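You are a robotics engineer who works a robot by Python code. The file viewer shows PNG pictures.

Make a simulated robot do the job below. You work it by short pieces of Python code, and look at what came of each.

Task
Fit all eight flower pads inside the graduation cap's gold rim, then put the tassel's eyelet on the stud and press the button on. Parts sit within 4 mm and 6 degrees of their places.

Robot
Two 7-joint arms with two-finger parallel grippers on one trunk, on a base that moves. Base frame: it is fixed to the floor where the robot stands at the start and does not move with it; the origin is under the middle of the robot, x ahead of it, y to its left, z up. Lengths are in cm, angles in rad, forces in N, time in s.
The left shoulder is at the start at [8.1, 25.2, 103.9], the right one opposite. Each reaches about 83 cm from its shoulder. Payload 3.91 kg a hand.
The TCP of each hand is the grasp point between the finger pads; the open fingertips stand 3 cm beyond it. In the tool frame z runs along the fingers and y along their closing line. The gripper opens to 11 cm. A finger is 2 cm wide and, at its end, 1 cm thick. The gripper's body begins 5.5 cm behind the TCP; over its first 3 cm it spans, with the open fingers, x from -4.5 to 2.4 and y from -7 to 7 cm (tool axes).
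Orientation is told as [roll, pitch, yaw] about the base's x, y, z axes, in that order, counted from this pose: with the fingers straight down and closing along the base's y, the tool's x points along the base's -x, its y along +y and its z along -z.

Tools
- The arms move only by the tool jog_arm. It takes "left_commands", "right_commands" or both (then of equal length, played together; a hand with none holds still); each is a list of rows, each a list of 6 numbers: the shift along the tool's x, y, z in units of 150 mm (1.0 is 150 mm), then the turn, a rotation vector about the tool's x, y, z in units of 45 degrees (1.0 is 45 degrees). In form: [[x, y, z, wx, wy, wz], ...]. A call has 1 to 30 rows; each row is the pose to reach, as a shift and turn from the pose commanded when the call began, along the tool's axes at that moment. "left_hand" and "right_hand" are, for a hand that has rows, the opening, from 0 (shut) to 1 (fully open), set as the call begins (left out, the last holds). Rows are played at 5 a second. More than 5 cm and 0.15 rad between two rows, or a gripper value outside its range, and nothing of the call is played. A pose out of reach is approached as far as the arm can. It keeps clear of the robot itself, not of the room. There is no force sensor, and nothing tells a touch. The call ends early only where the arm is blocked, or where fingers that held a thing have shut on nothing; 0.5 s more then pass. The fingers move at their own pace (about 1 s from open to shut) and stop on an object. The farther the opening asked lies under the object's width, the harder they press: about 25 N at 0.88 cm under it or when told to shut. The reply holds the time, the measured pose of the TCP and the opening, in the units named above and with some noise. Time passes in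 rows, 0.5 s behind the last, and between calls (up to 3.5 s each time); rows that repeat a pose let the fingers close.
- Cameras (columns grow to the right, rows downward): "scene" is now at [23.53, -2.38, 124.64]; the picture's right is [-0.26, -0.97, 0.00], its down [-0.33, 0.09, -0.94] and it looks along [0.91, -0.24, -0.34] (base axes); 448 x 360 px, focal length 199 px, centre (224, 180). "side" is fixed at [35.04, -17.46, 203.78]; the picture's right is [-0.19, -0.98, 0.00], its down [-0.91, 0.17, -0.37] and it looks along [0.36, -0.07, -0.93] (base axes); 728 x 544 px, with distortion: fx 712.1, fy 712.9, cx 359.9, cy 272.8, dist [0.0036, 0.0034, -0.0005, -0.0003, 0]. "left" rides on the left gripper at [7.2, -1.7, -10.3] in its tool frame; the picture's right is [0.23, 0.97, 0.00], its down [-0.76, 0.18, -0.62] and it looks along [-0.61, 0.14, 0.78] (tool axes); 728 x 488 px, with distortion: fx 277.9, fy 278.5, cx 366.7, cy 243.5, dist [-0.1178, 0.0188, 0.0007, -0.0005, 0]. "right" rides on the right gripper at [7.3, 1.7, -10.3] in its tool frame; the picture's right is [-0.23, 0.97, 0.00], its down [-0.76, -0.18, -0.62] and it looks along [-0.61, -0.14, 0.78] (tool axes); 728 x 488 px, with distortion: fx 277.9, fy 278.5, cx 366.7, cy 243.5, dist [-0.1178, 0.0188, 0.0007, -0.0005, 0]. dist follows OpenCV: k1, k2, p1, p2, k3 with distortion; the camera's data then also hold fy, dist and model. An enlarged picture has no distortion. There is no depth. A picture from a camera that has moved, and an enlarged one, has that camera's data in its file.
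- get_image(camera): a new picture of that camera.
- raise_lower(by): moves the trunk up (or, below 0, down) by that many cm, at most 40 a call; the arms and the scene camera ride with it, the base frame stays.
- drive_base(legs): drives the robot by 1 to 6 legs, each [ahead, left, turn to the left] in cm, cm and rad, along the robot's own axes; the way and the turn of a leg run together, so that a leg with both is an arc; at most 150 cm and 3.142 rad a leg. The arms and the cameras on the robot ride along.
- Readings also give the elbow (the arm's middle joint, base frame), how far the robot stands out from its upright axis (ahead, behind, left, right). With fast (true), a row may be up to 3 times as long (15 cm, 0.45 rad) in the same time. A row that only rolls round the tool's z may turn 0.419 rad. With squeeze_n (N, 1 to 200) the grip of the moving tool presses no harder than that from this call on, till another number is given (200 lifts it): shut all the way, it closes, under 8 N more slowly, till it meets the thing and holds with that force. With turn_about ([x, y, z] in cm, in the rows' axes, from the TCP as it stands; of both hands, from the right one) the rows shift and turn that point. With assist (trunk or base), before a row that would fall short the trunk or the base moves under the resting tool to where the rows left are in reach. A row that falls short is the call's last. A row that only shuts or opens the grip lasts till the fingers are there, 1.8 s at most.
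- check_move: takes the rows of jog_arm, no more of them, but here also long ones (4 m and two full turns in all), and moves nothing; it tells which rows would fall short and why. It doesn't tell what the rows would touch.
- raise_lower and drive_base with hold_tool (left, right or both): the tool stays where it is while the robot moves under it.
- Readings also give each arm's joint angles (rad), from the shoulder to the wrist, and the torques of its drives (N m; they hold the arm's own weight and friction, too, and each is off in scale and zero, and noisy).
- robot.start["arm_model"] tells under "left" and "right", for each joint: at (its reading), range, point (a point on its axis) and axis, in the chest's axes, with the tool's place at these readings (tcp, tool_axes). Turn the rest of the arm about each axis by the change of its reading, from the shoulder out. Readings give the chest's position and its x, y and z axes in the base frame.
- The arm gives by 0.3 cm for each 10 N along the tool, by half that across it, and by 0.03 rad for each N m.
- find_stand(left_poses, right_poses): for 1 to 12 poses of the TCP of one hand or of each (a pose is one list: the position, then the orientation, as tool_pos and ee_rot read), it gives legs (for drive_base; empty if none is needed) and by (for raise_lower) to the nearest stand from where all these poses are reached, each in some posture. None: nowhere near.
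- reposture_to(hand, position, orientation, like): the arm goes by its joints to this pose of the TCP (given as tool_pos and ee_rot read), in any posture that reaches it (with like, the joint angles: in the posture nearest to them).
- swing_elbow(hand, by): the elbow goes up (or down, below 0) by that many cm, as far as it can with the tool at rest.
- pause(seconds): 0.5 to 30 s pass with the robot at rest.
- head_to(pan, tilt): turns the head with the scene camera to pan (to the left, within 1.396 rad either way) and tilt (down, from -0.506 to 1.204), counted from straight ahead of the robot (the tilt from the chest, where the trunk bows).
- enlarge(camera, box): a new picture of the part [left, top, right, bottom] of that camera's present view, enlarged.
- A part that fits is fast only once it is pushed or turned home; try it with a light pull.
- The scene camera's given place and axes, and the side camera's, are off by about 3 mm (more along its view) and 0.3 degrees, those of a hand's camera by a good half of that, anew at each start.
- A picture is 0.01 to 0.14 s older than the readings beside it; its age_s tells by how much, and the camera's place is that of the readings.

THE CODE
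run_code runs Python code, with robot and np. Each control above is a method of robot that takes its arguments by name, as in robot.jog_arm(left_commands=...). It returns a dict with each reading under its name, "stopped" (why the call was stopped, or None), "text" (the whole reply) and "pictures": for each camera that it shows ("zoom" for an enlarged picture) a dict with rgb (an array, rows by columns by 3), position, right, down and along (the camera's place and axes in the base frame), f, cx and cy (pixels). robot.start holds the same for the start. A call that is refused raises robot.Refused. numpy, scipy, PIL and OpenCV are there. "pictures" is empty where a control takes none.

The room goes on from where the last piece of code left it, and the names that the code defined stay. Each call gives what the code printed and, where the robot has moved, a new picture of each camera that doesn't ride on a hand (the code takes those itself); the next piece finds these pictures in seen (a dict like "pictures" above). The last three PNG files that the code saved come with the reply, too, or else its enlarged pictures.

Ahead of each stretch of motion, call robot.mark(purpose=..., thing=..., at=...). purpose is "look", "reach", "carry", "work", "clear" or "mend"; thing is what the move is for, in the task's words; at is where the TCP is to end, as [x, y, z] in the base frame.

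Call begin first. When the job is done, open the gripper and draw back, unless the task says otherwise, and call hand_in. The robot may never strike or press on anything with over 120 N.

Request:
begin()

```text
The code runs in /workdir/runs/start0.
time_s: 0.0
left_tool_pos: [35.94, -5.67, 118.73]
left_ee_rot: [-0.001, 0.0, 0.002]
left_finger_gap: 11.01
left_joint angles: [2.744, -0.024, -1.169, 1.354, 2.121, -2.011, 1.627]
left_joint torques: [14.66, 5.69, 10.44, -3.55, -0.09, -0.07, 0.09]
left_elbow: [35.07, 21.55, 122.94]
right_tool_pos: [27.59, -41.72, 118.13]
right_ee_rot: [0.002, -0.003, -0.003]
right_finger_gap: 10.99
right_joint angles: [1.061, 2.232, 0.19, 1.915, 2.438, -1.939, 0.415]
right_joint torques: [2.42, 9.71, 5.17, -4.9, 0.05, -0.03, 0.04]
right_elbow: [1.0, -51.13, 123.82]
trunk travel left (down, up): [-30.0, 21.4]
robot x, y, heading: [0.28, 0.04, -0.002]
stands out: [43.3, 31.6, 31.4, 59.0]
chest position: [6.36, -0.09, 104.99]
chest axes: [[0.8327, 0.0, -0.5537], [0.0, 1.0, 0.0], [0.5537, 0.0, 0.8327]]
head pan, tilt: [-0.26, 0.351]
at 0 s; pictures: scene, side
```

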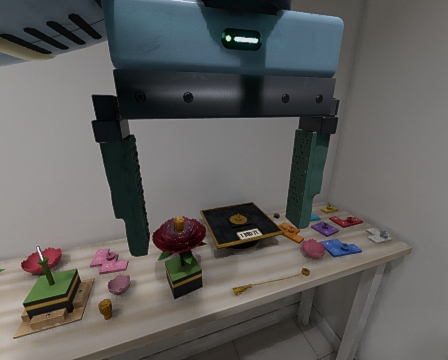

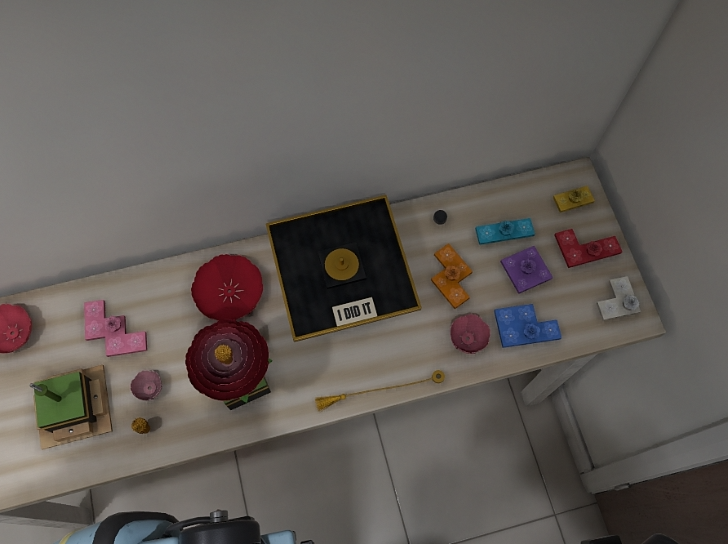

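```python
from PIL import Image
import json
print(robot.start.keys())
print(robot.start['text'])
print(robot.start['arm_model'])
def save(p,n): Image.fromarray(p['rgb']).save(n)
Z={}
for n,b in dict(cap=[250,180,440,350],padsR=[420,170,660,360],tas=[300,340,470,430]).items():
    r=robot.enlarge(camera='side',box=b); Z[n]=r['pictures']['zoom']; save(Z[n],n+'.png')
    print({k:(v if k!='rgb' else v.shape) for k,v in Z[n].items()})
```

```text
dict_keys(['stopped', 'text', 'time_s', 'left_tool_pos', 'left_ee_rot', 'left_finger_gap', 'left_joint angles', 'left_joint torques', 'left_elbow', 'right_tool_pos', 'right_ee_rot', 'right_finger_gap', 'right_joint angles', 'right_joint torques', 'right_elbow', 'trunk travel left (down, up)', 'robot x, y, heading', 'stands out', 'chest position', 'chest axes', 'head pan, tilt', 'pictures', 'arm_model'])
time_s: 0.0
left_tool_pos: [35.94, -5.67, 118.73]
left_ee_rot: [-0.001, 0.0, 0.002]
left_finger_gap: 11.01
left_joint angles: [2.744, -0.024, -1.169, 1.354, 2.121, -2.011, 1.627]
left_joint torques: [14.66, 5.69, 10.44, -3.55, -0.09, -0.07, 0.09]
left_elbow: [35.07, 21.55, 122.94]
right_tool_pos: [27.59, -41.72, 118.13]
right_ee_rot: [0.002, -0.003, -0.003]
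right_finger_gap: 10.99
right_joint angles: [1.061, 2.232, 0.19, 1.915, 2.438, -1.939, 0.415]
right_joint torques: [2.42, 9.71, 5.17, -4.9, 0.05, -0.03, 0.04]
right_elbow: [1.0, -51.13, 123.82]
trunk travel left (down, up): [-30.0, 21.4]
robot x, y, heading: [0.28, 0.04, -0.002]
stands out: [43.3, 31.6, 31.4, 59.0]
chest position: [6.36, -0.09, 104.99]
chest axes: [[0.8327, 0.0, -0.5537], [0.0, 1.0, 0.0], [0.5537, 0.0, 0.8327]]
head pan, tilt: [-0.26, 0.351]
{'left': {'at': [2.74436, -0.02478, -1.16902, 1.35438, 2.12127, -2.0101, 1.62752], 'range': [[-1.15192, 2.96706], [-0.40143, 2.56563], [-2.56563, 2.56563], [0.03491, 2.51327], [-2.86234, 2.86234], [-2.00713, 2.00713], [-3.00197, 3.00197]], 'point': [[2.0, 18.2, 0.0], [2.0, 25.2, 0.0], [5.86, 24.95, 9.2], [13.76, 21.62, 31.07], [12.4, 13.25, 36.88], [6.6, -5.63, 43.68], [9.65, -5.63, 39.1]], 'axis': [[0.0, -1.0, 0.0], [-0.9221, 0.0, 0.3869], [-0.3868, 0.0248, -0.9218], [0.8449, -0.391, -0.365], [0.2778, 0.9039, -0.3252], [-0.8316, 0.0568, -0.5525], [-0.5535, -0.0008, 0.8329]], 'slides': [False, False, False, False, False, False, False], 'tcp': [17.12, -5.62, 27.85], 'tool_axes': [[-0.8329, 0.0001, -0.5535], [-0.0003, 1.0, 0.0007], [0.5535, 0.0008, -0.8329]]}, 'right': {'at': [1.06099, 2.23245, 0.18954, 1.91463, 2.43822, -1.93906, 0.41591], 'range': [[-1.15192, 2.96706], [-0.40143, 2.56563], [-2.56563, 2.56563], [0.03491, 2.51327], [-2.86234, 2.86234], [-2.00713, 2.00713], [-3.00197, 3.00197]], 'point': [[2.0, -18.2, 0.0], [2.0, -25.2, 0.0], [-3.35, -33.08, 2.99], [-14.8, -51.11, 12.77], [-10.95, -49.53, 22.17], [-0.3, -41.7, 38.34], [2.76, -41.69, 33.77]], 'axis': [[0.0, -1.0, 0.0], [-0.488, 0.0, -0.8729], [-0.5364, -0.7889, 0.2998], [-0.7682, 0.6035, 0.2137], [0.5099, 0.375, 0.7742], [0.3355, -0.9154, 0.2224], [0.5554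, 0.0015, -0.8316]], 'slides': [False, False, False, False, False, False, False], 'tcp': [10.25, -41.67, 22.54], 'tool_axes': [[-0.8316, 0.0016, -0.5554], [0.0005, 1.0, 0.0021], [0.5554, 0.0015, -0.8316]]}}
{'position': array([ 35.04, -17.46, 203.78]), 'right': array([-0.1871, -0.9823,  0.    ]), 'down': array([-0.9135,  0.1739, -0.3678]), 'along': array([ 0.3613, -0.0688, -0.9299]), 'f': 2276.3, 'cx': 411.5, 'cy': 296.0, 'age_s': 0.091, 'rgb': (543, 728, 3)}
{'position': array([ 35.04, -17.46, 203.78]), 'right': array([-0.1871, -0.9823,  0.    ]), 'down': array([-0.9135,  0.1739, -0.3678]), 'along': array([ 0.3613, -0.0688, -0.9299]), 'f': 2036.6, 'cx': -151.0, 'cy': 293.6, 'age_s': 0.091, 'rgb': (543, 728, 3)}
{'position': array([ 35.04, -17.46, 203.78]), 'right': array([-0.1871, -0.9823,  0.    ]), 'down': array([-0.9135,  0.1739, -0.3678]), 'along': array([ 0.3613, -0.0688, -0.9299]), 'f': 3049.9, 'cx': 256.3, 'cy': -208.8, 'age_s': 0.091, 'rgb': (543, 728, 3)}
at 0 s; pictures: cap.png, padsR.png, tas.png
```

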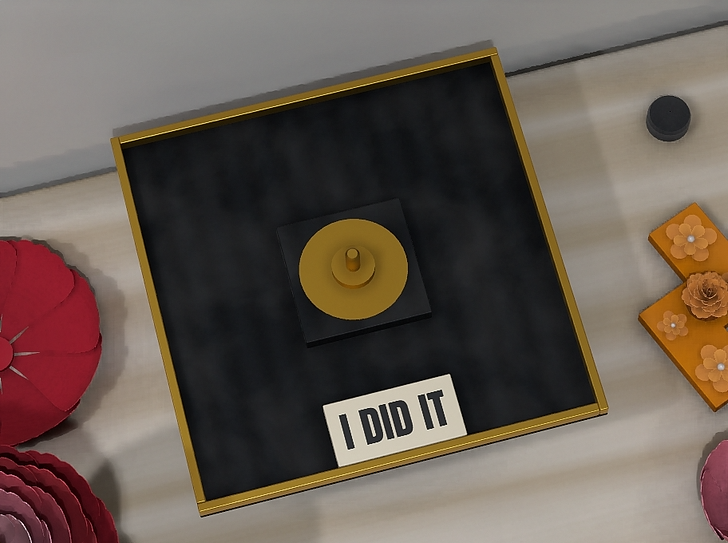

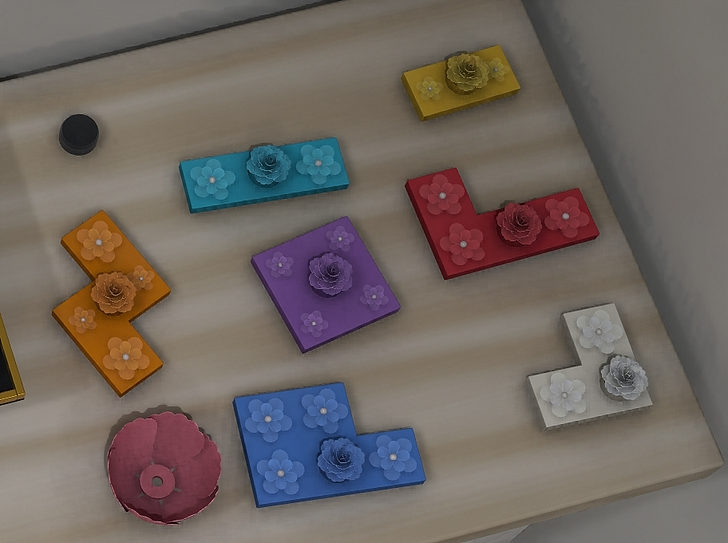

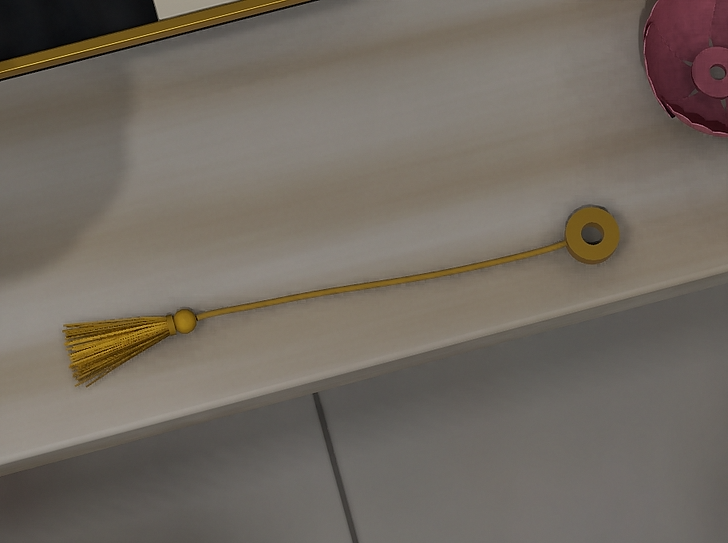

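```python
for n,c,b in [('pink','side',[60,280,180,370]),('scap','scene',[190,190,300,270]),('spads','scene',[270,190,400,290])]:
    r=robot.enlarge(camera=c,box=b); Z[n]=r['pictures']['zoom']; save(Z[n],n+'.png')
    print({k:(v if k!='rgb' else v.shape) for k,v in Z[n].items()})
print({k:(v if k!='rgb' else v.shape) for k,v in robot.start['pictures']['side'].items()})
```

```text
{'position': array([ 35.04, -17.46, 203.78]), 'right': array([-0.1871, -0.9823,  0.    ]), 'down': array([-0.9135,  0.1739, -0.3678]), 'along': array([ 0.3613, -0.0688, -0.9299]), 'f': 4300.5, 'cx': 1811.5, 'cy': -43.4, 'age_s': 0.091, 'rgb': (543, 728, 3)}
{'position': array([ 23.53,  -2.38, 124.64]), 'right': array([-0.2564, -0.9666,  0.    ]), 'down': array([-0.3314,  0.0879, -0.9394]), 'along': array([ 0.908 , -0.2409, -0.3429]), 'f': 811.4, 'cx': 138.5, 'cy': -23.6, 'age_s': 0.083, 'rgb': (360, 448, 3)}
{'position': array([ 23.53,  -2.38, 124.64]), 'right': array([-0.2564, -0.9666,  0.    ]), 'down': array([-0.3314,  0.0879, -0.9394]), 'along': array([ 0.908 , -0.2409, -0.3429]), 'f': 686.6, 'cx': -158.5, 'cy': -26.8, 'age_s': 0.083, 'rgb': (360, 448, 3)}
{'position': array([ 35.04, -17.46, 203.78]), 'right': array([-0.1871, -0.9823,  0.    ]), 'down': array([-0.9135,  0.1739, -0.3678]), 'along': array([ 0.3613, -0.0688, -0.9299]), 'f': 712.1, 'cx': 359.9, 'cy': 272.8, 'fy': 712.9, 'dist': array([ 0.0036,  0.0034, -0.0005, -0.0003,  0.    ]), 'model': 'radial', 'age_s': 0.091, 'rgb': (544, 728, 3)}
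at 0 s; pictures: pink.png, scap.png, spads.png
```

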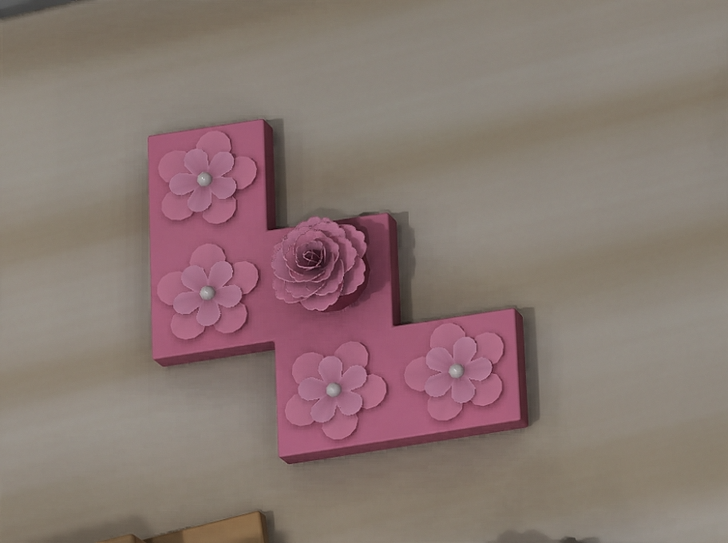

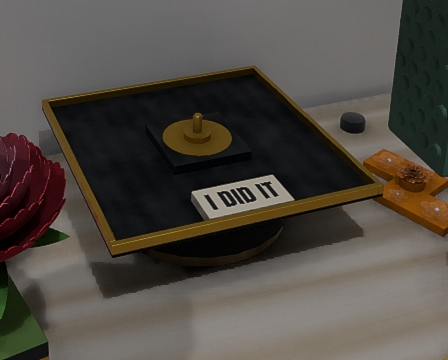

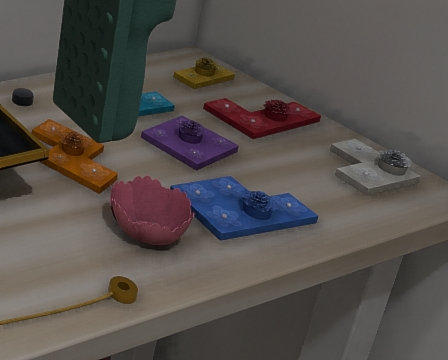

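```python
import cv2
def ray(p,u,v):
    if 'dist' in p and p['dist'] is not None:
        K=np.array([[p['f'],0,p['cx']],[0,p.get('fy',p['f']),p['cy']],[0,0,1.]])
        x,y=cv2.undistortPointsIter(np.array([[[u,v]]],float),K,np.array(p['dist']),None,None,(3,100,1e-9))[0,0]
    else: x=(u-p['cx'])/p['f']; y=(v-p['cy'])/p['f']
    d=np.array(p['right'])*x+np.array(p['down'])*y+np.array(p['along'])
    return np.array(p['position'],float),d/np.linalg.norm(d)
def onz(p,u,v,z):
    o,d=ray(p,u,v); return o+d*(z-o[2])/d[2]
def tri(*obs):
    A=np.zeros((3,3));b=np.zeros(3);R=[]
    for p,u,v in obs:
        o,d=ray(p,u,v);M=np.eye(3)-np.outer(d,d);A+=M;b+=M@o;R.append((o,M))
    X=np.linalg.solve(A,b); return X.round(2),[round(float(np.linalg.norm(M@(X-o))),2) for o,M in R]
def proj(p,X):
    X=np.atleast_2d(X)-np.array(p['position']);x=X@p['right'];y=X@p['down'];z=X@p['along'];x=x/z;y=y/z
    if 'dist' in p and p['dist'] is not None:
        k1,k2,p1,p2,k3=p['dist'];r=x*x+y*y;s=1+k1*r+k2*r*r+k3*r**3
        x,y=x*s+2*p1*x*y+p2*(r+2*x*x),y*s+p1*(r+2*y*y)+2*p2*x*y
    return np.c_[x*p['f']+p['cx'],y*p.get('fy',p['f'])+p['cy']]
for n,a,b in [('BL',(111,138),(42,100)),('BR',(496,47),(254,65)),('FR',(608,408),(384,184)),('FL',(200,511),(109,245)),('stud',(352,254),(198,115)),('btn',(668,115),(352,117)),('lblL',(323,406),(191,191)),('lblR',(451,375),(273,175))]:
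    print(n,tri((Z['cap'],*a),(Z['scap'],*b)))
for n,a,b in [('blue',(257,502),(220,233)),('blue2',(426,479),(317,215)),('purp',(302,347),(204,163)),('red',(445,274),(250,130)),('white',(545,427),(367,186)),('btn',(79,131),(23,93))]:
    print(n,tri((Z['padsR'],*a),(Z['spads'],*b)))
print(tri((Z['tas'],592,232),(Z['spads'],123,284)))
for n,c,b in [('z1','scene',[224,208,254,232]),('z2','scene',[315,232,365,262]),('z3','side',[310,235,380,295])]:
    r=robot.enlarge(camera=c,box=b); Z[n]=r['pictures']['zoom']; save(Z[n],n+'.png')
```

```text
BL (array([ 93.33, -11.18,  86.45]), [0.05, 0.05])
BR (array([ 94.86, -33.85,  86.61]), [0.03, 0.03])
FR (array([ 72.02, -35.46,  86.78]), [0.12, 0.12])
FL (array([ 70.59, -12.7 ,  86.53]), [0.03, 0.03])
stud (array([ 82.64, -23.33,  88.95]), [0.12, 0.12])
btn (array([ 91.35, -43.89,  80.87]), [0.05, 0.05])
lblL (array([ 75.07, -20.27,  86.75]), [0.07, 0.07])
lblR (array([ 75.52, -27.45,  86.71]), [0.09, 0.09])
blue (array([ 64.28, -49.17,  80.41]), [0.17, 0.17])
blue2 (array([ 63.77, -59.89,  80.54]), [0.09, 0.09])
purp (array([ 73.31, -54.76,  80.95]), [0.52, 0.52])
red (array([ 76.92, -64.94,  80.84]), [0.03, 0.03])
white (array([ 65.59, -68.12,  80.9 ]), [0.05, 0.05])
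btn (array([ 91.44, -44.01,  80.7 ]), [0.11, 0.11])
(array([ 61.11, -36.58,  80.55]), [0.13, 0.13])
at 0 s; pictures: z1.png, z2.png, z3.png
```

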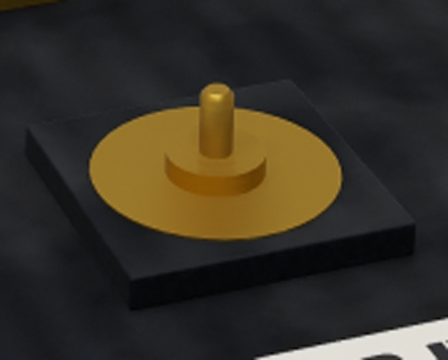

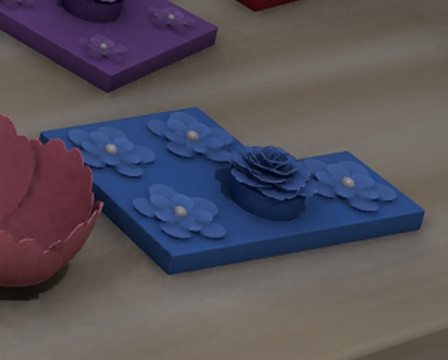

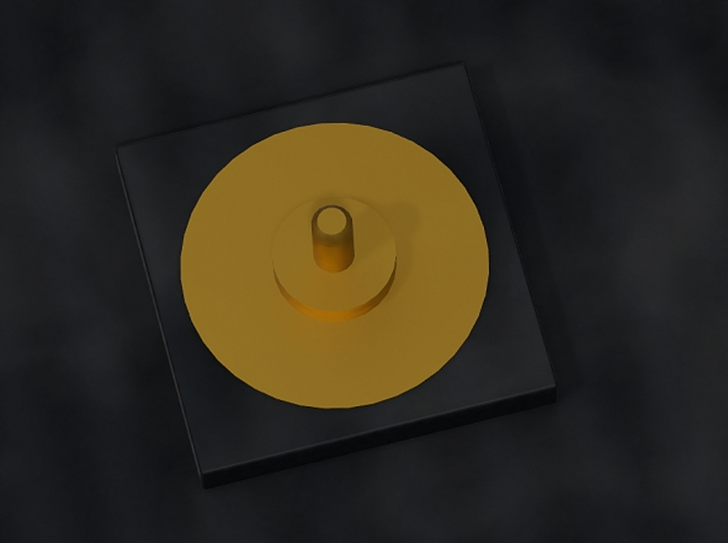

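```python
P=dict(yellow=[(0,0),(0,1)],teal=[(0,0),(0,1),(0,2)],red=[(0,0),(1,0),(1,1),(1,2)],purple=[(0,0),(0,1),(1,0),(1,1)],white=[(0,1),(1,0),(1,1)],blue=[(0,0),(0,1),(1,0),(1,1),(1,2)],orange=[(0,0),(0,1),(1,1),(1,2)],pink=[(0,0),(1,0),(1,1),(2,1),(2,2)])
free={(r,c) for r in range(6) for c in range(6)}-{(2,2),(2,3),(3,2),(3,3),(5,2),(5,3)}
def rots(c):
    out={}
    for k in range(4):
        m=min(c); s=tuple(sorted((a-m[0],b-m[1]) for a,b in c))
        out.setdefault(s,[]).append(k)
        c=[(-b,a) for a,b in c] # ccw
    return out
sols=[]
def solve(free,left,acc):
    if not free: sols.append(dict(acc));return
    f=min(free)
    for n in left:
        for s,k in rots(P[n]).items():
            cs={(f[0]+a,f[1]+b) for a,b in s}
            if cs<=free: solve(free-cs,left-{n},acc+[(n,(k,sorted(cs)))])
solve(free,set(P),[])
print(len(sols))
L=dict(yellow='Y',teal='T',red='R',purple='U',white='W',blue='B',orange='O',pink='K')
for i,s in enumerate(sols):
    g=[['.']*6 for _ in range(6)]
    for n,(k,cs) in s.items():
        for r,c in cs:g[r][c]=L[n]
    print(i,' '.join(''.join(r) for r in g),{L[n]:s[n][0] for n in P})
def rect(p,cx,cy,z,half=8,res=40):
    n=int(2*half*res); i,j=np.mgrid[0:n,0:n]
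    X=np.c_[(cx+half-i/res).ravel(),(cy+half-j/res).ravel(),np.full(n*n,z)]
    uv=proj(p,X).astype(np.float32).reshape(n,n,2)
    return cv2.remap(p['rgb'],uv[...,0],uv[...,1],cv2.INTER_CUBIC)
side=robot.start['pictures']['side']
cen=dict(yellow=(574,198),teal=(505,231),red=(588,248),purple=(527,269),white=(619,298),blue=(527,326),orange=(451,276),pink=(115,328),button=(440,217),eye=(438,377))
ims=[]
for n,(u,v) in cen.items():
    Z[n]=robot.enlarge(camera='side',box=[u-60,v-45,u+60,v+45])['pictures']['zoom']
    c=onz(side,u,v,80.6); print(n,c.round(1))
    ims.append(rect(Z[n],c[0],c[1],80.6,8,22))
Image.fromarray(np.vstack([np.hstack(ims[:4]),np.hstack(ims[4:8])])).save('a.png')
```

```text
1
0 RRKKYY RKKTTT RK..UU OO..UU WOOBBB WW..BB {'Y': [0, 2], 'T': [0, 2], 'R': [3], 'U': [0, 1, 2, 3], 'W': [3], 'B': [2], 'O': [0, 2], 'K': [3]}
yellow [ 90.4 -70.3  80.6]
teal [ 86.1 -55.3  80.6]
red [ 79.8 -69.8  80.6]
purple [ 77.8 -57.3  80.6]
white [ 69.1 -72.3  80.6]
blue [ 67.1 -54.3  80.6]
orange [ 79.1 -43.1  80.6]
pink [80.6 18.8 80.6]
button [ 91.3 -43.8  80.6]
eye [ 61.  -36.4  80.6]
at 0 s; pictures: a.png
```

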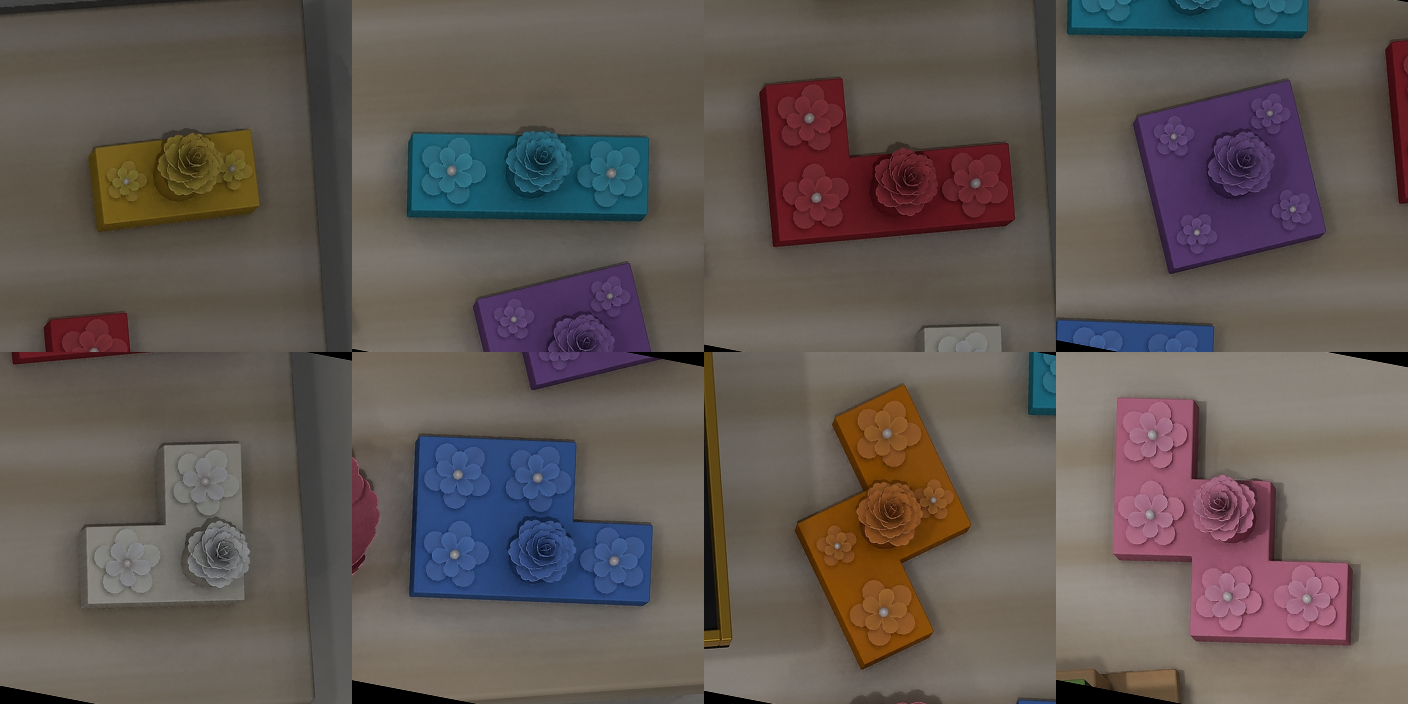

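```python
for n,c,b in [('w1','side',[480,0,728,360]),('w2','scene',[270,100,448,360]),('w3','scene',[0,190,230,360])]:
    r=robot.enlarge(camera=c,box=b); Z[n]=r['pictures']['zoom']; save(Z[n],n+'.png')
print(robot.find_stand(left_poses=[[80.6,18.8,84,0,0,0.78],[88,-21,90,0,0,-0.78]],right_poses=[[90.4,-70.3,84,0,0,0],[68,-73,84,0,0,0],[61,-36,83,0,0,0],[88,-14,90,0,0,-0.78],[92,-30,90,0,0,0]])['text'])
```

```text
legs: [[45.0, -22.5, 0.0]]
by: 20.0
at 0 s; pictures: scene, side, w1.png, w2.png, w3.png
```

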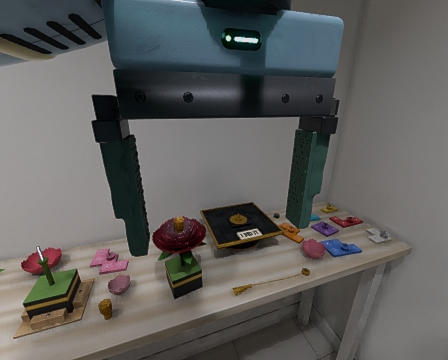

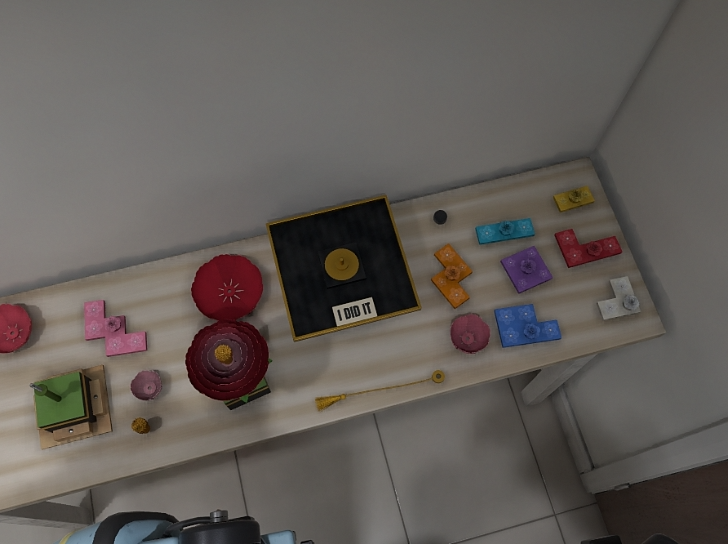

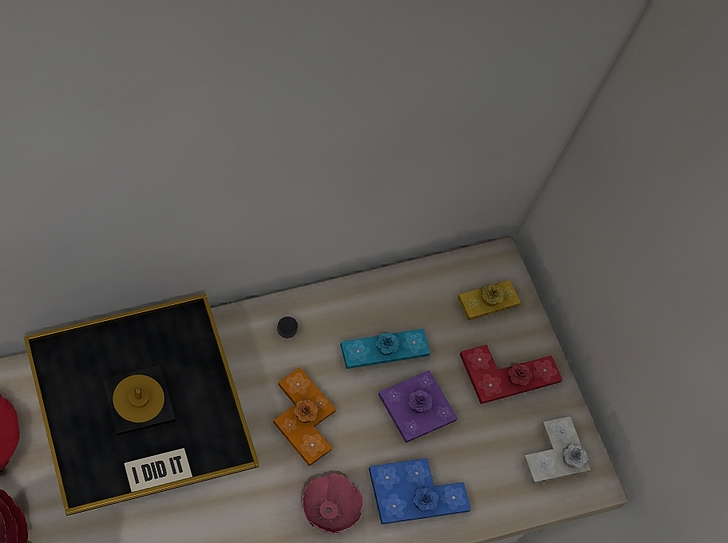

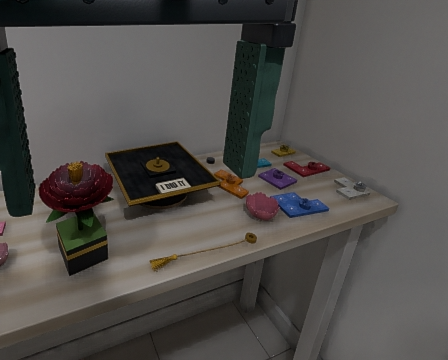

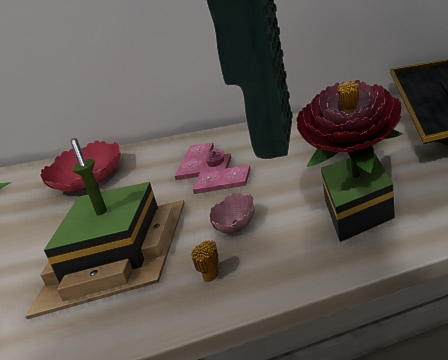

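```python
scene=robot.start['pictures']['scene']
print('rose top',tri((side,224,352),(Z['w3'],348,86)))
print('stem top',tri((side,32,385),(Z['w3'],73,140)))
print('table FR',tri((Z['w1'],627,500),(Z['w2'],399,206)))
for uv in [(514,236),(627,500),(500,540),(215,303)]: print(onz(Z['w1'],*uv,79.8).round(1))
for uv in [(0,296),(0,511),(300,428)]: print(onz(side,*uv,79.8).round(1))
# wall corner: intersect vertical planes
def hz(p,u,v):
    o,d=ray(p,u,v); return o[:2],d[:2]
o1,d1=hz(Z['w1'],600,88);o2,d2=hz(Z['w2'],295,70)
t=np.linalg.solve(np.c_[d1,-d2],o2-o1);print('corner',o1+t[0]*d1,d1/d1[0])
for uv in [(552,405),(582,488),(595,492),(728,462)]: print('floor',onz(side,*uv,0).round(1))
for uv in [(263,308),(298,350),(245,305),(160,340)]: print('floor',onz(Z['w2'],*uv,0).round(1))
r=robot.check_move(right_commands=[[-2,0,1,0,0,0]]);print(r)
r=robot.check_move(right_commands=[[-4,0,2,0,0,0]]);print(r)
for c in ['left','right']:
    Z[c]=robot.get_image(camera=c)['pictures'][c]; save(Z[c],c+'.png')
```

```text
rose top (array([66.87, -2.58, 99.22]), [0.02, 0.02])
stem top (array([68.02, 27.26, 96.36]), [0.11, 0.11])
table FR (array([ 61.53, -79.4 ,  78.92]), [0.29, 0.29])
[ 99.1 -76.6  79.8]
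[ 61.6 -78.8  79.8]
[ 59.7 -62.4  79.8]
[ 96.8 -35.6  79.8]
[91.1 39.5 79.8]
[52.8 39.6 79.8]
[ 56.9 -11.1  79.8]
corner [ 87.92775383 -66.29820616] [ 1.         -0.92343128]
floor [ 63.9 -79.    0. ]
floor [ 40.4 -80.6   0. ]
floor [ 38.7 -83.8   0. ]
floor [  39.5 -122.6    0. ]
floor [ 91.7 -78.2   0. ]
floor [ 74.3 -80.6   0. ]
floor [ 94.9 -71.2   0. ]
floor [ 91.4 -29.6   0. ]
{'stopped': None, 'text': 'every row is in reach', 'every row is in reach': '', 'pictures': {}}
{'stopped': None, 'text': 'right hand would fall short: row 1 (row 1: joint 2 at its end (1 is at the shoulder); short by 23.2 cm and 0.0 rad; no clear posture reaches the last pose from here; it does with the base 30.0 cm ahead and 0.0 to the left; with assist the robot looks for a place from which the rows are in reach)', 'right hand would fall short': 'row 1 (row 1: joint 2 at its end (1 is at the shoulder); short by 23.2 cm and 0.0 rad; no clear posture reaches the last pose from here; it does with the base 30.0 cm ahead and 0.0 to the left; with assist the robot looks for a place from which the rows are in reach)', 'pictures': {}}
at 0 s; pictures: scene, side, left.png, right.png
```

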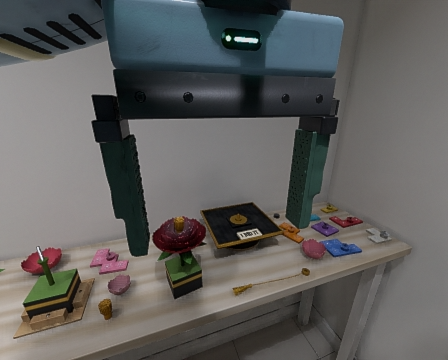

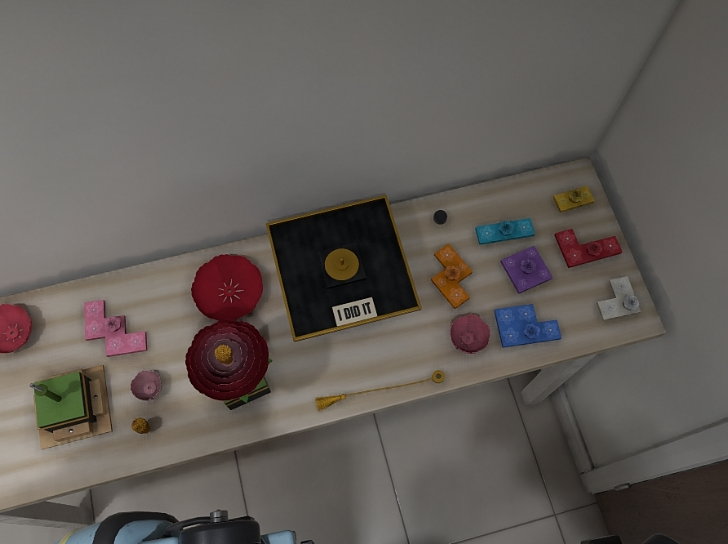

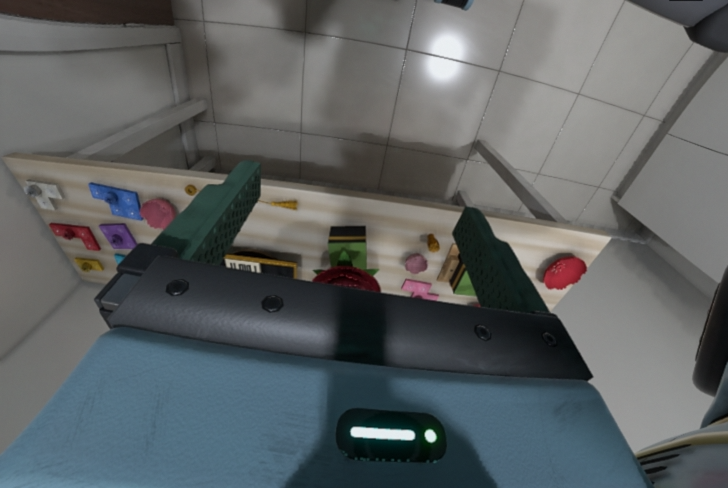

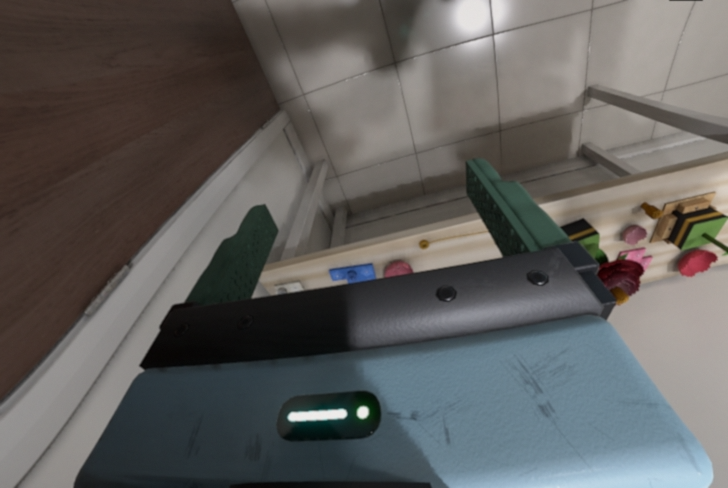

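```python
for z in [0,10,20,30]: print(onz(Z['left'],455,8,z).round(1))
print(onz(Z['left'],300,0,0).round(1),onz(Z['left'],360,0,0).round(1),onz(Z['left'],360,0,80).round(1))
print('leg',onz(Z['left'],478,143,0).round(1),onz(Z['left'],203,105,0).round(1))
for uv in [(183,40),(190,100),(198,140)]: print('skirt',onz(Z['left'],*uv,0).round(1))
for uv in [(290,122),(309,165)]: print('skirt',onz(Z['right'],*uv,0).round(1))
for uv in [(283,130),(303,172)]: print('skirt top',onz(Z['right'],*uv,8).round(1))
RP=[[90.4,-70.3,84,0,0,0],[68,-73,84,0,0,0],[61,-36,83,0,0,0],[88,-14,90,0,0,-0.78],[92,-30,90,0,0,0]]
LP=[[80.6,18.8,84,0,0,0.78],[88,-21,90,0,0,-0.78]]
for p in RP: print(p,robot.find_stand(right_poses=[p])['text'].replace('\n',' '))
for p in LP: print(p,robot.find_stand(left_poses=[p])['text'].replace('\n',' '))
print(robot.find_stand(right_poses=RP)['text'],robot.find_stand(left_poses=LP)['text'])
print(robot.find_stand(right_poses=RP[:2]+RP[3:],left_poses=LP)['text'])
save(robot.enlarge(camera='side',box=[40,440,340,544])['pictures']['zoom'],'a.png')
save(robot.enlarge(camera='left',box=[380,0,728,200])['pictures']['zoom'],'b.png')
```

```text
[10.8 23.1  0. ]
[12.2 20.8 10. ]
[13.6 18.4 20. ]
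[15. 16. 30.]
[ 22. -34.   0.] [ 17.3 -12.2   0. ] [24.5 -9.2 80. ]
leg [57.8 54.1  0. ] [ 68.4 -73.    0. ]
skirt [ 43.3 -80.    0. ]
skirt [ 67.2 -79.    0. ]
skirt [ 85.5 -76.9   0. ]
skirt [ 44.3 -80.9   0. ]
skirt [ 65.9 -79.6   0. ]
skirt top [ 45.1 -82.5   8. ]
skirt top [ 65.6 -81.    8. ]
[90.4, -70.3, 84, 0, 0, 0] legs: [[37.5, -22.5, 0.0]] by: 0.0
[68, -73, 84, 0, 0, 0] legs: [[22.5, -15.0, 0.0]] by: 0.0
[61, -36, 83, 0, 0, 0] legs: [[7.5, 0.0, 0.0]] by: 0.0
[88, -14, 90, 0, 0, -0.78] legs: [[30.0, 0.0, 0.0]] by: 0.0
[92, -30, 90, 0, 0, 0] legs: [[37.5, 0.0, 0.0]] by: 0.0
[80.6, 18.8, 84, 0, 0, 0.78] legs: [[22.5, 0.0, 0.0]] by: 0.0
[88, -21, 90, 0, 0, -0.78] legs: [[37.5, -22.5, 0.0]] by: 0.0
legs: [[37.5, -22.5, 0.0], [0.0, 0.0, 0.524]]
by: 20.0 legs: [[37.5, -22.5, 0.0]]
by: 0.0
legs: [[45.0, -15.0, 0.0]]
by: 10.0
at 0 s; pictures: scene, side, a.png, b.png
```

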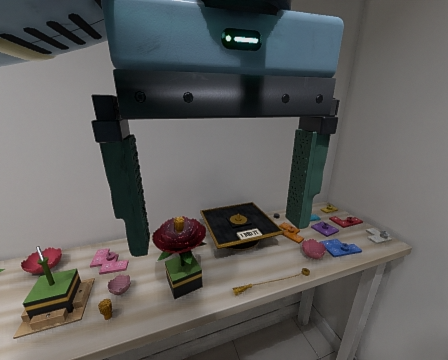

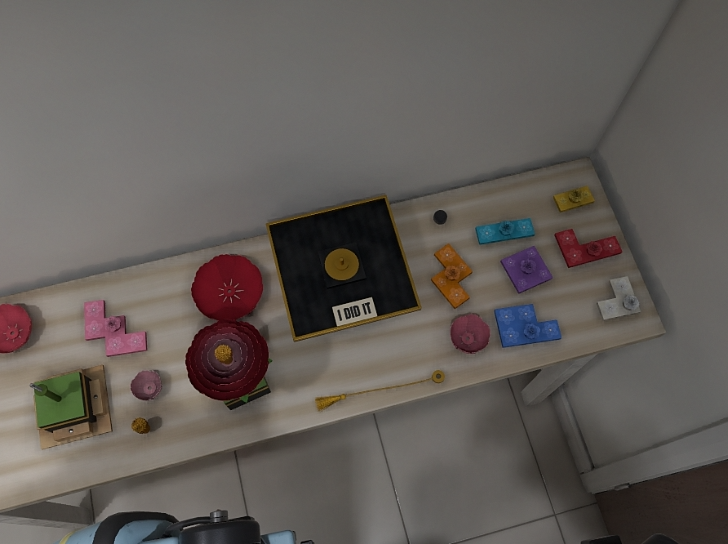

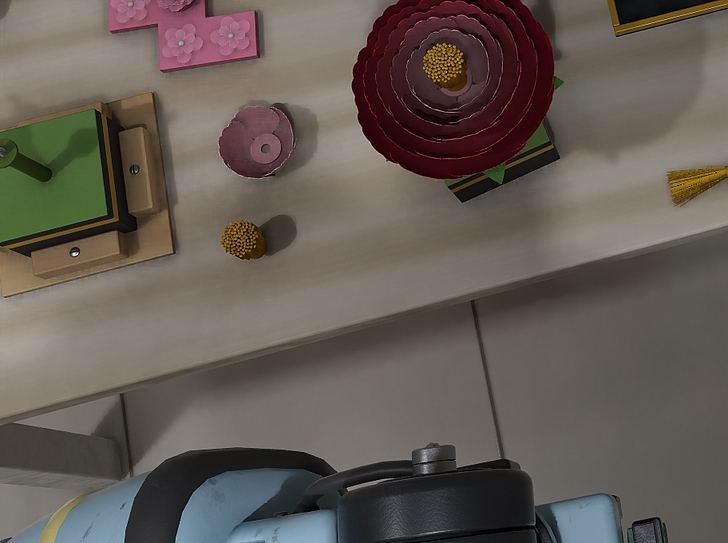

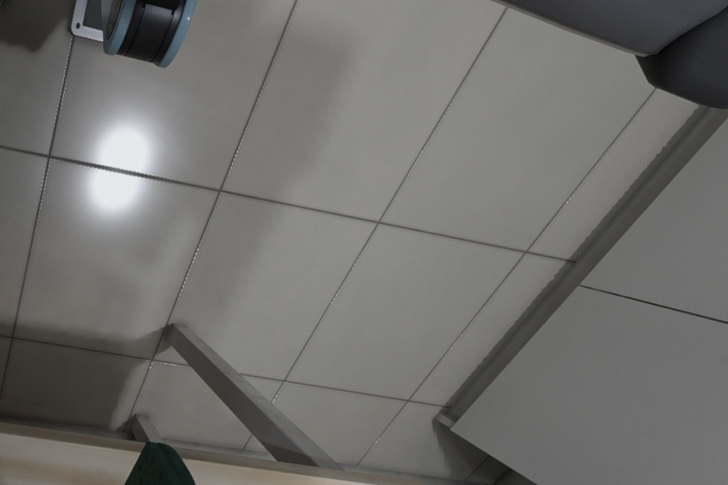

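```python
from scipy.optimize import least_squares
from scipy.ndimage import map_coordinates, gaussian_filter
from scipy.spatial.transform import Rotation as Rot, Slerp
for n,(u,v) in dict(cBL=(295,240),cBR=(370,225),cFL=(310,310),cFR=(385,295),cC=(343,267),rose=(228,360)).items():
    Z[n]=robot.enlarge(camera='side',box=[u-60,v-45,u+60,v+45])['pictures']['zoom']
Z['srose']=robot.enlarge(camera='scene',box=[140,205,220,270])['pictures']['zoom']
Z['scapL']=robot.enlarge(camera='scene',box=[190,196,265,256])['pictures']['zoom']
Z['scapR']=robot.enlarge(camera='scene',box=[220,196,295,256])['pictures']['zoom']
Z['seye']=robot.enlarge(camera='scene',box=[270,235,345,295])['pictures']['zoom']
KN=dict(yellow=(0,.5),teal=(0,1),red=(1,1),purple=(.5,.5),white=(1,1),blue=(1,1),orange=(.5,1),pink=(1,1))
def outline(n,cell,ins):
    # polygon (ccw from above) about the knob; x=-row, y=-col
    cs=set(P[n]);E={}
    for r,c in cs:
        x,y=-r,-c
        if (r-1,c) not in cs:E[(x+.5,y-.5)]=(x+.5,y+.5)
        if (r,c-1) not in cs:E[(x+.5,y+.5)]=(x-.5,y+.5)
        if (r+1,c) not in cs:E[(x-.5,y+.5)]=(x-.5,y-.5)
        if (r,c+1) not in cs:E[(x-.5,y-.5)]=(x+.5,y-.5)
    s=min(E);pts=[s]
    while E[pts[-1]]!=s:pts.append(E[pts[-1]])
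    pts=np.array(pts);out=[]
    for i in range(len(pts)):
        a=pts[i]-pts[i-1];b=pts[(i+1)%len(pts)]-pts[i]
        if abs(a@b)<.5:
            out.append((pts[i]+np.array(KN[n]))*cell+ins*(np.array([-a[1],a[0]])+np.array([-b[1],b[0]])))
    return np.array(out)
def R2(t): return np.array([[np.cos(t),-np.sin(t)],[np.sin(t),np.cos(t)]])
def place(poly,x,y,t,z): 
    q=poly@R2(t).T+[x,y]; return np.c_[q,np.full(len(q),z)]
def samp(V,ns,m=0.08,closed=True):
    A=[];T=[]
    for i in range(len(V) if closed else len(V)-1):
        a,b=V[i],V[(i+1)%len(V)];s=np.linspace(m,1-m,ns[i])[:,None]
        A.append(a+(b-a)*s);T.append(np.tile((b-a)/np.linalg.norm(b-a),(ns[i],1)))
    return np.vstack(A),np.vstack(T)
def edges(p,X,T,w,sig=0.8,near=True):
    if '_g' not in p: p['_g']=gaussian_filter(np.sqrt(p['rgb'].astype(float)+4)*16,(sig,sig,0))
    uv=proj(p,X);t=proj(p,X+T*.02)-uv;t/=np.linalg.norm(t,axis=1)[:,None];nn=np.c_[t[:,1],-t[:,0]]
    s=np.arange(-w-1,w+1.01,.25);pr=0
    for k in(-2,-1,0,1,2):
        Q=uv[:,None]+nn[:,None]*s[None,:,None]+k*t[:,None]
        pr=pr+np.stack([map_coordinates(p['_g'][...,c],[Q[...,1],Q[...,0]],order=1,mode='nearest') for c in range(3)],-1)/5
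    g=np.linalg.norm(pr[:,4:]-pr[:,:-4],axis=2);s=s[2:-2]
    pk=np.zeros_like(g);pk[:,1:-1]=g[:,1:-1]*((g[:,1:-1]>=g[:,2:])&(g[:,1:-1]>=g[:,:-2]))
    i=np.clip(np.argmax(pk*(np.exp(-(s/w)**2) if near else 1),1),1,len(s)-2);k=np.arange(len(X))
    a,b,c=g[k,i-1],g[k,i],g[k,i+1];d=s[i]+.25*np.clip(.5*(a-c)/(a-2*b+c-1e-9),-1,1)
    H,W=p['rgb'].shape[:2];ok=(uv[:,0]>3)&(uv[:,0]<W-4)&(uv[:,1]>3)&(uv[:,1]<H-4)
    return uv+nn*d[:,None],nn,pk[k,i]*ok
def draw(p,polys,col=(0,255,0),im=None):
    im=p['rgb'].copy() if im is None else im
    for V in polys:
        X,_=samp(V,[max(2,int(np.linalg.norm(V[(i+1)%len(V)]-V[i])*4)) for i in range(len(V))],0)
        for u,v in proj(p,X):
            if 0<=u<im.shape[1]-1 and 0<=v<im.shape[0]-1: cv2.circle(im,(int(round(u*16)),int(round(v*16))),8,col,-1,cv2.LINE_AA,4)
    return im
# initial guesses from two corners in the rectified tiles: knob base pixel, angle
ini=dict(yellow=(178,176,7),teal=(178,173,-1),red=(192,190,4.5),purple=(177,173,13.5),white=(204,210,1),blue=(183,206,-2),orange=(181,172,-64),pink=(174,166,-1))
PAD={};ims=[]
for n,(j,i,a) in ini.items():
    c=onz(side,*cen[n],80.6);q=np.array([c[0]+8-i/22,c[1]+8-j/22,np.radians(a),3.6,.05])
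    V0=outline(n,3.6,.05);ns=[int(np.linalg.norm(V0[(k+1)%len(V0)]-V0[k])*5) for k in range(len(V0))]
    f=lambda q:samp(place(outline(n,q[3],q[4]),*q[:3],80.6),ns)
    for w in(5,3,2,2):
        e,nn,g=edges(Z[n],*f(q),w);ok=g>2
        r=least_squares(lambda q:np.r_[((proj(Z[n],f(q)[0])-e)*nn).sum(1)[ok],(q[3]-3.6)*3],q,loss='cauchy',f_scale=.4);q=r.x
    print(n,q[:2].round(2),np.degrees(q[2]).round(2),q[3:].round(3),np.median(abs(r.fun)).round(2),ok.mean().round(2));PAD[n]=q[:3]
    ims.append(draw(Z[n],[place(outline(n,q[3],q[4]),*q[:3],80.6)])[60:480,150:580])
Image.fromarray(np.vstack([np.hstack(ims[:4]),np.hstack(ims[4:8])])).save('a.png')
br=lambda im:(255*(im/255.)**.55).astype(np.uint8)
Image.fromarray(br(np.vstack([np.hstack([Z['cBL']['rgb'],Z['cBR']['rgb']]),np.hstack([Z['cFL']['rgb'],Z['cFR']['rgb']])]))).save('b.png')
Image.fromarray(br(np.vstack([np.hstack([Z['scapL']['rgb'],Z['scapR']['rgb']]),np.hstack([Z['srose']['rgb'],Z['seye']['rgb']])]))).save('c.png')
```

```text
yellow [ 90.41 -70.34] 6.78 [3.631 0.069] 0.07 0.98
teal [ 86.24 -55.4 ] -0.98 [3.626 0.068] 0.08 0.99
red [ 79.07 -70.39] 5.18 [3.623 0.059] 0.05 0.99
purple [ 77.9 -57.3] 13.55 [3.6   0.043] 0.31 1.0
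white [ 67.58 -73.63] 1.41 [3.624 0.065] 0.06 1.0
blue [ 65.72 -54.52] -2.32 [3.628 0.072] 0.11 1.0
orange [ 79.29 -43.26] -64.52 [3.618 0.06 ] 0.1 1.0
pink [81.08 18.86] -1.57 [3.61  0.068] 0.14 1.0
at 0 s; pictures: a.png, b.png, c.png
```

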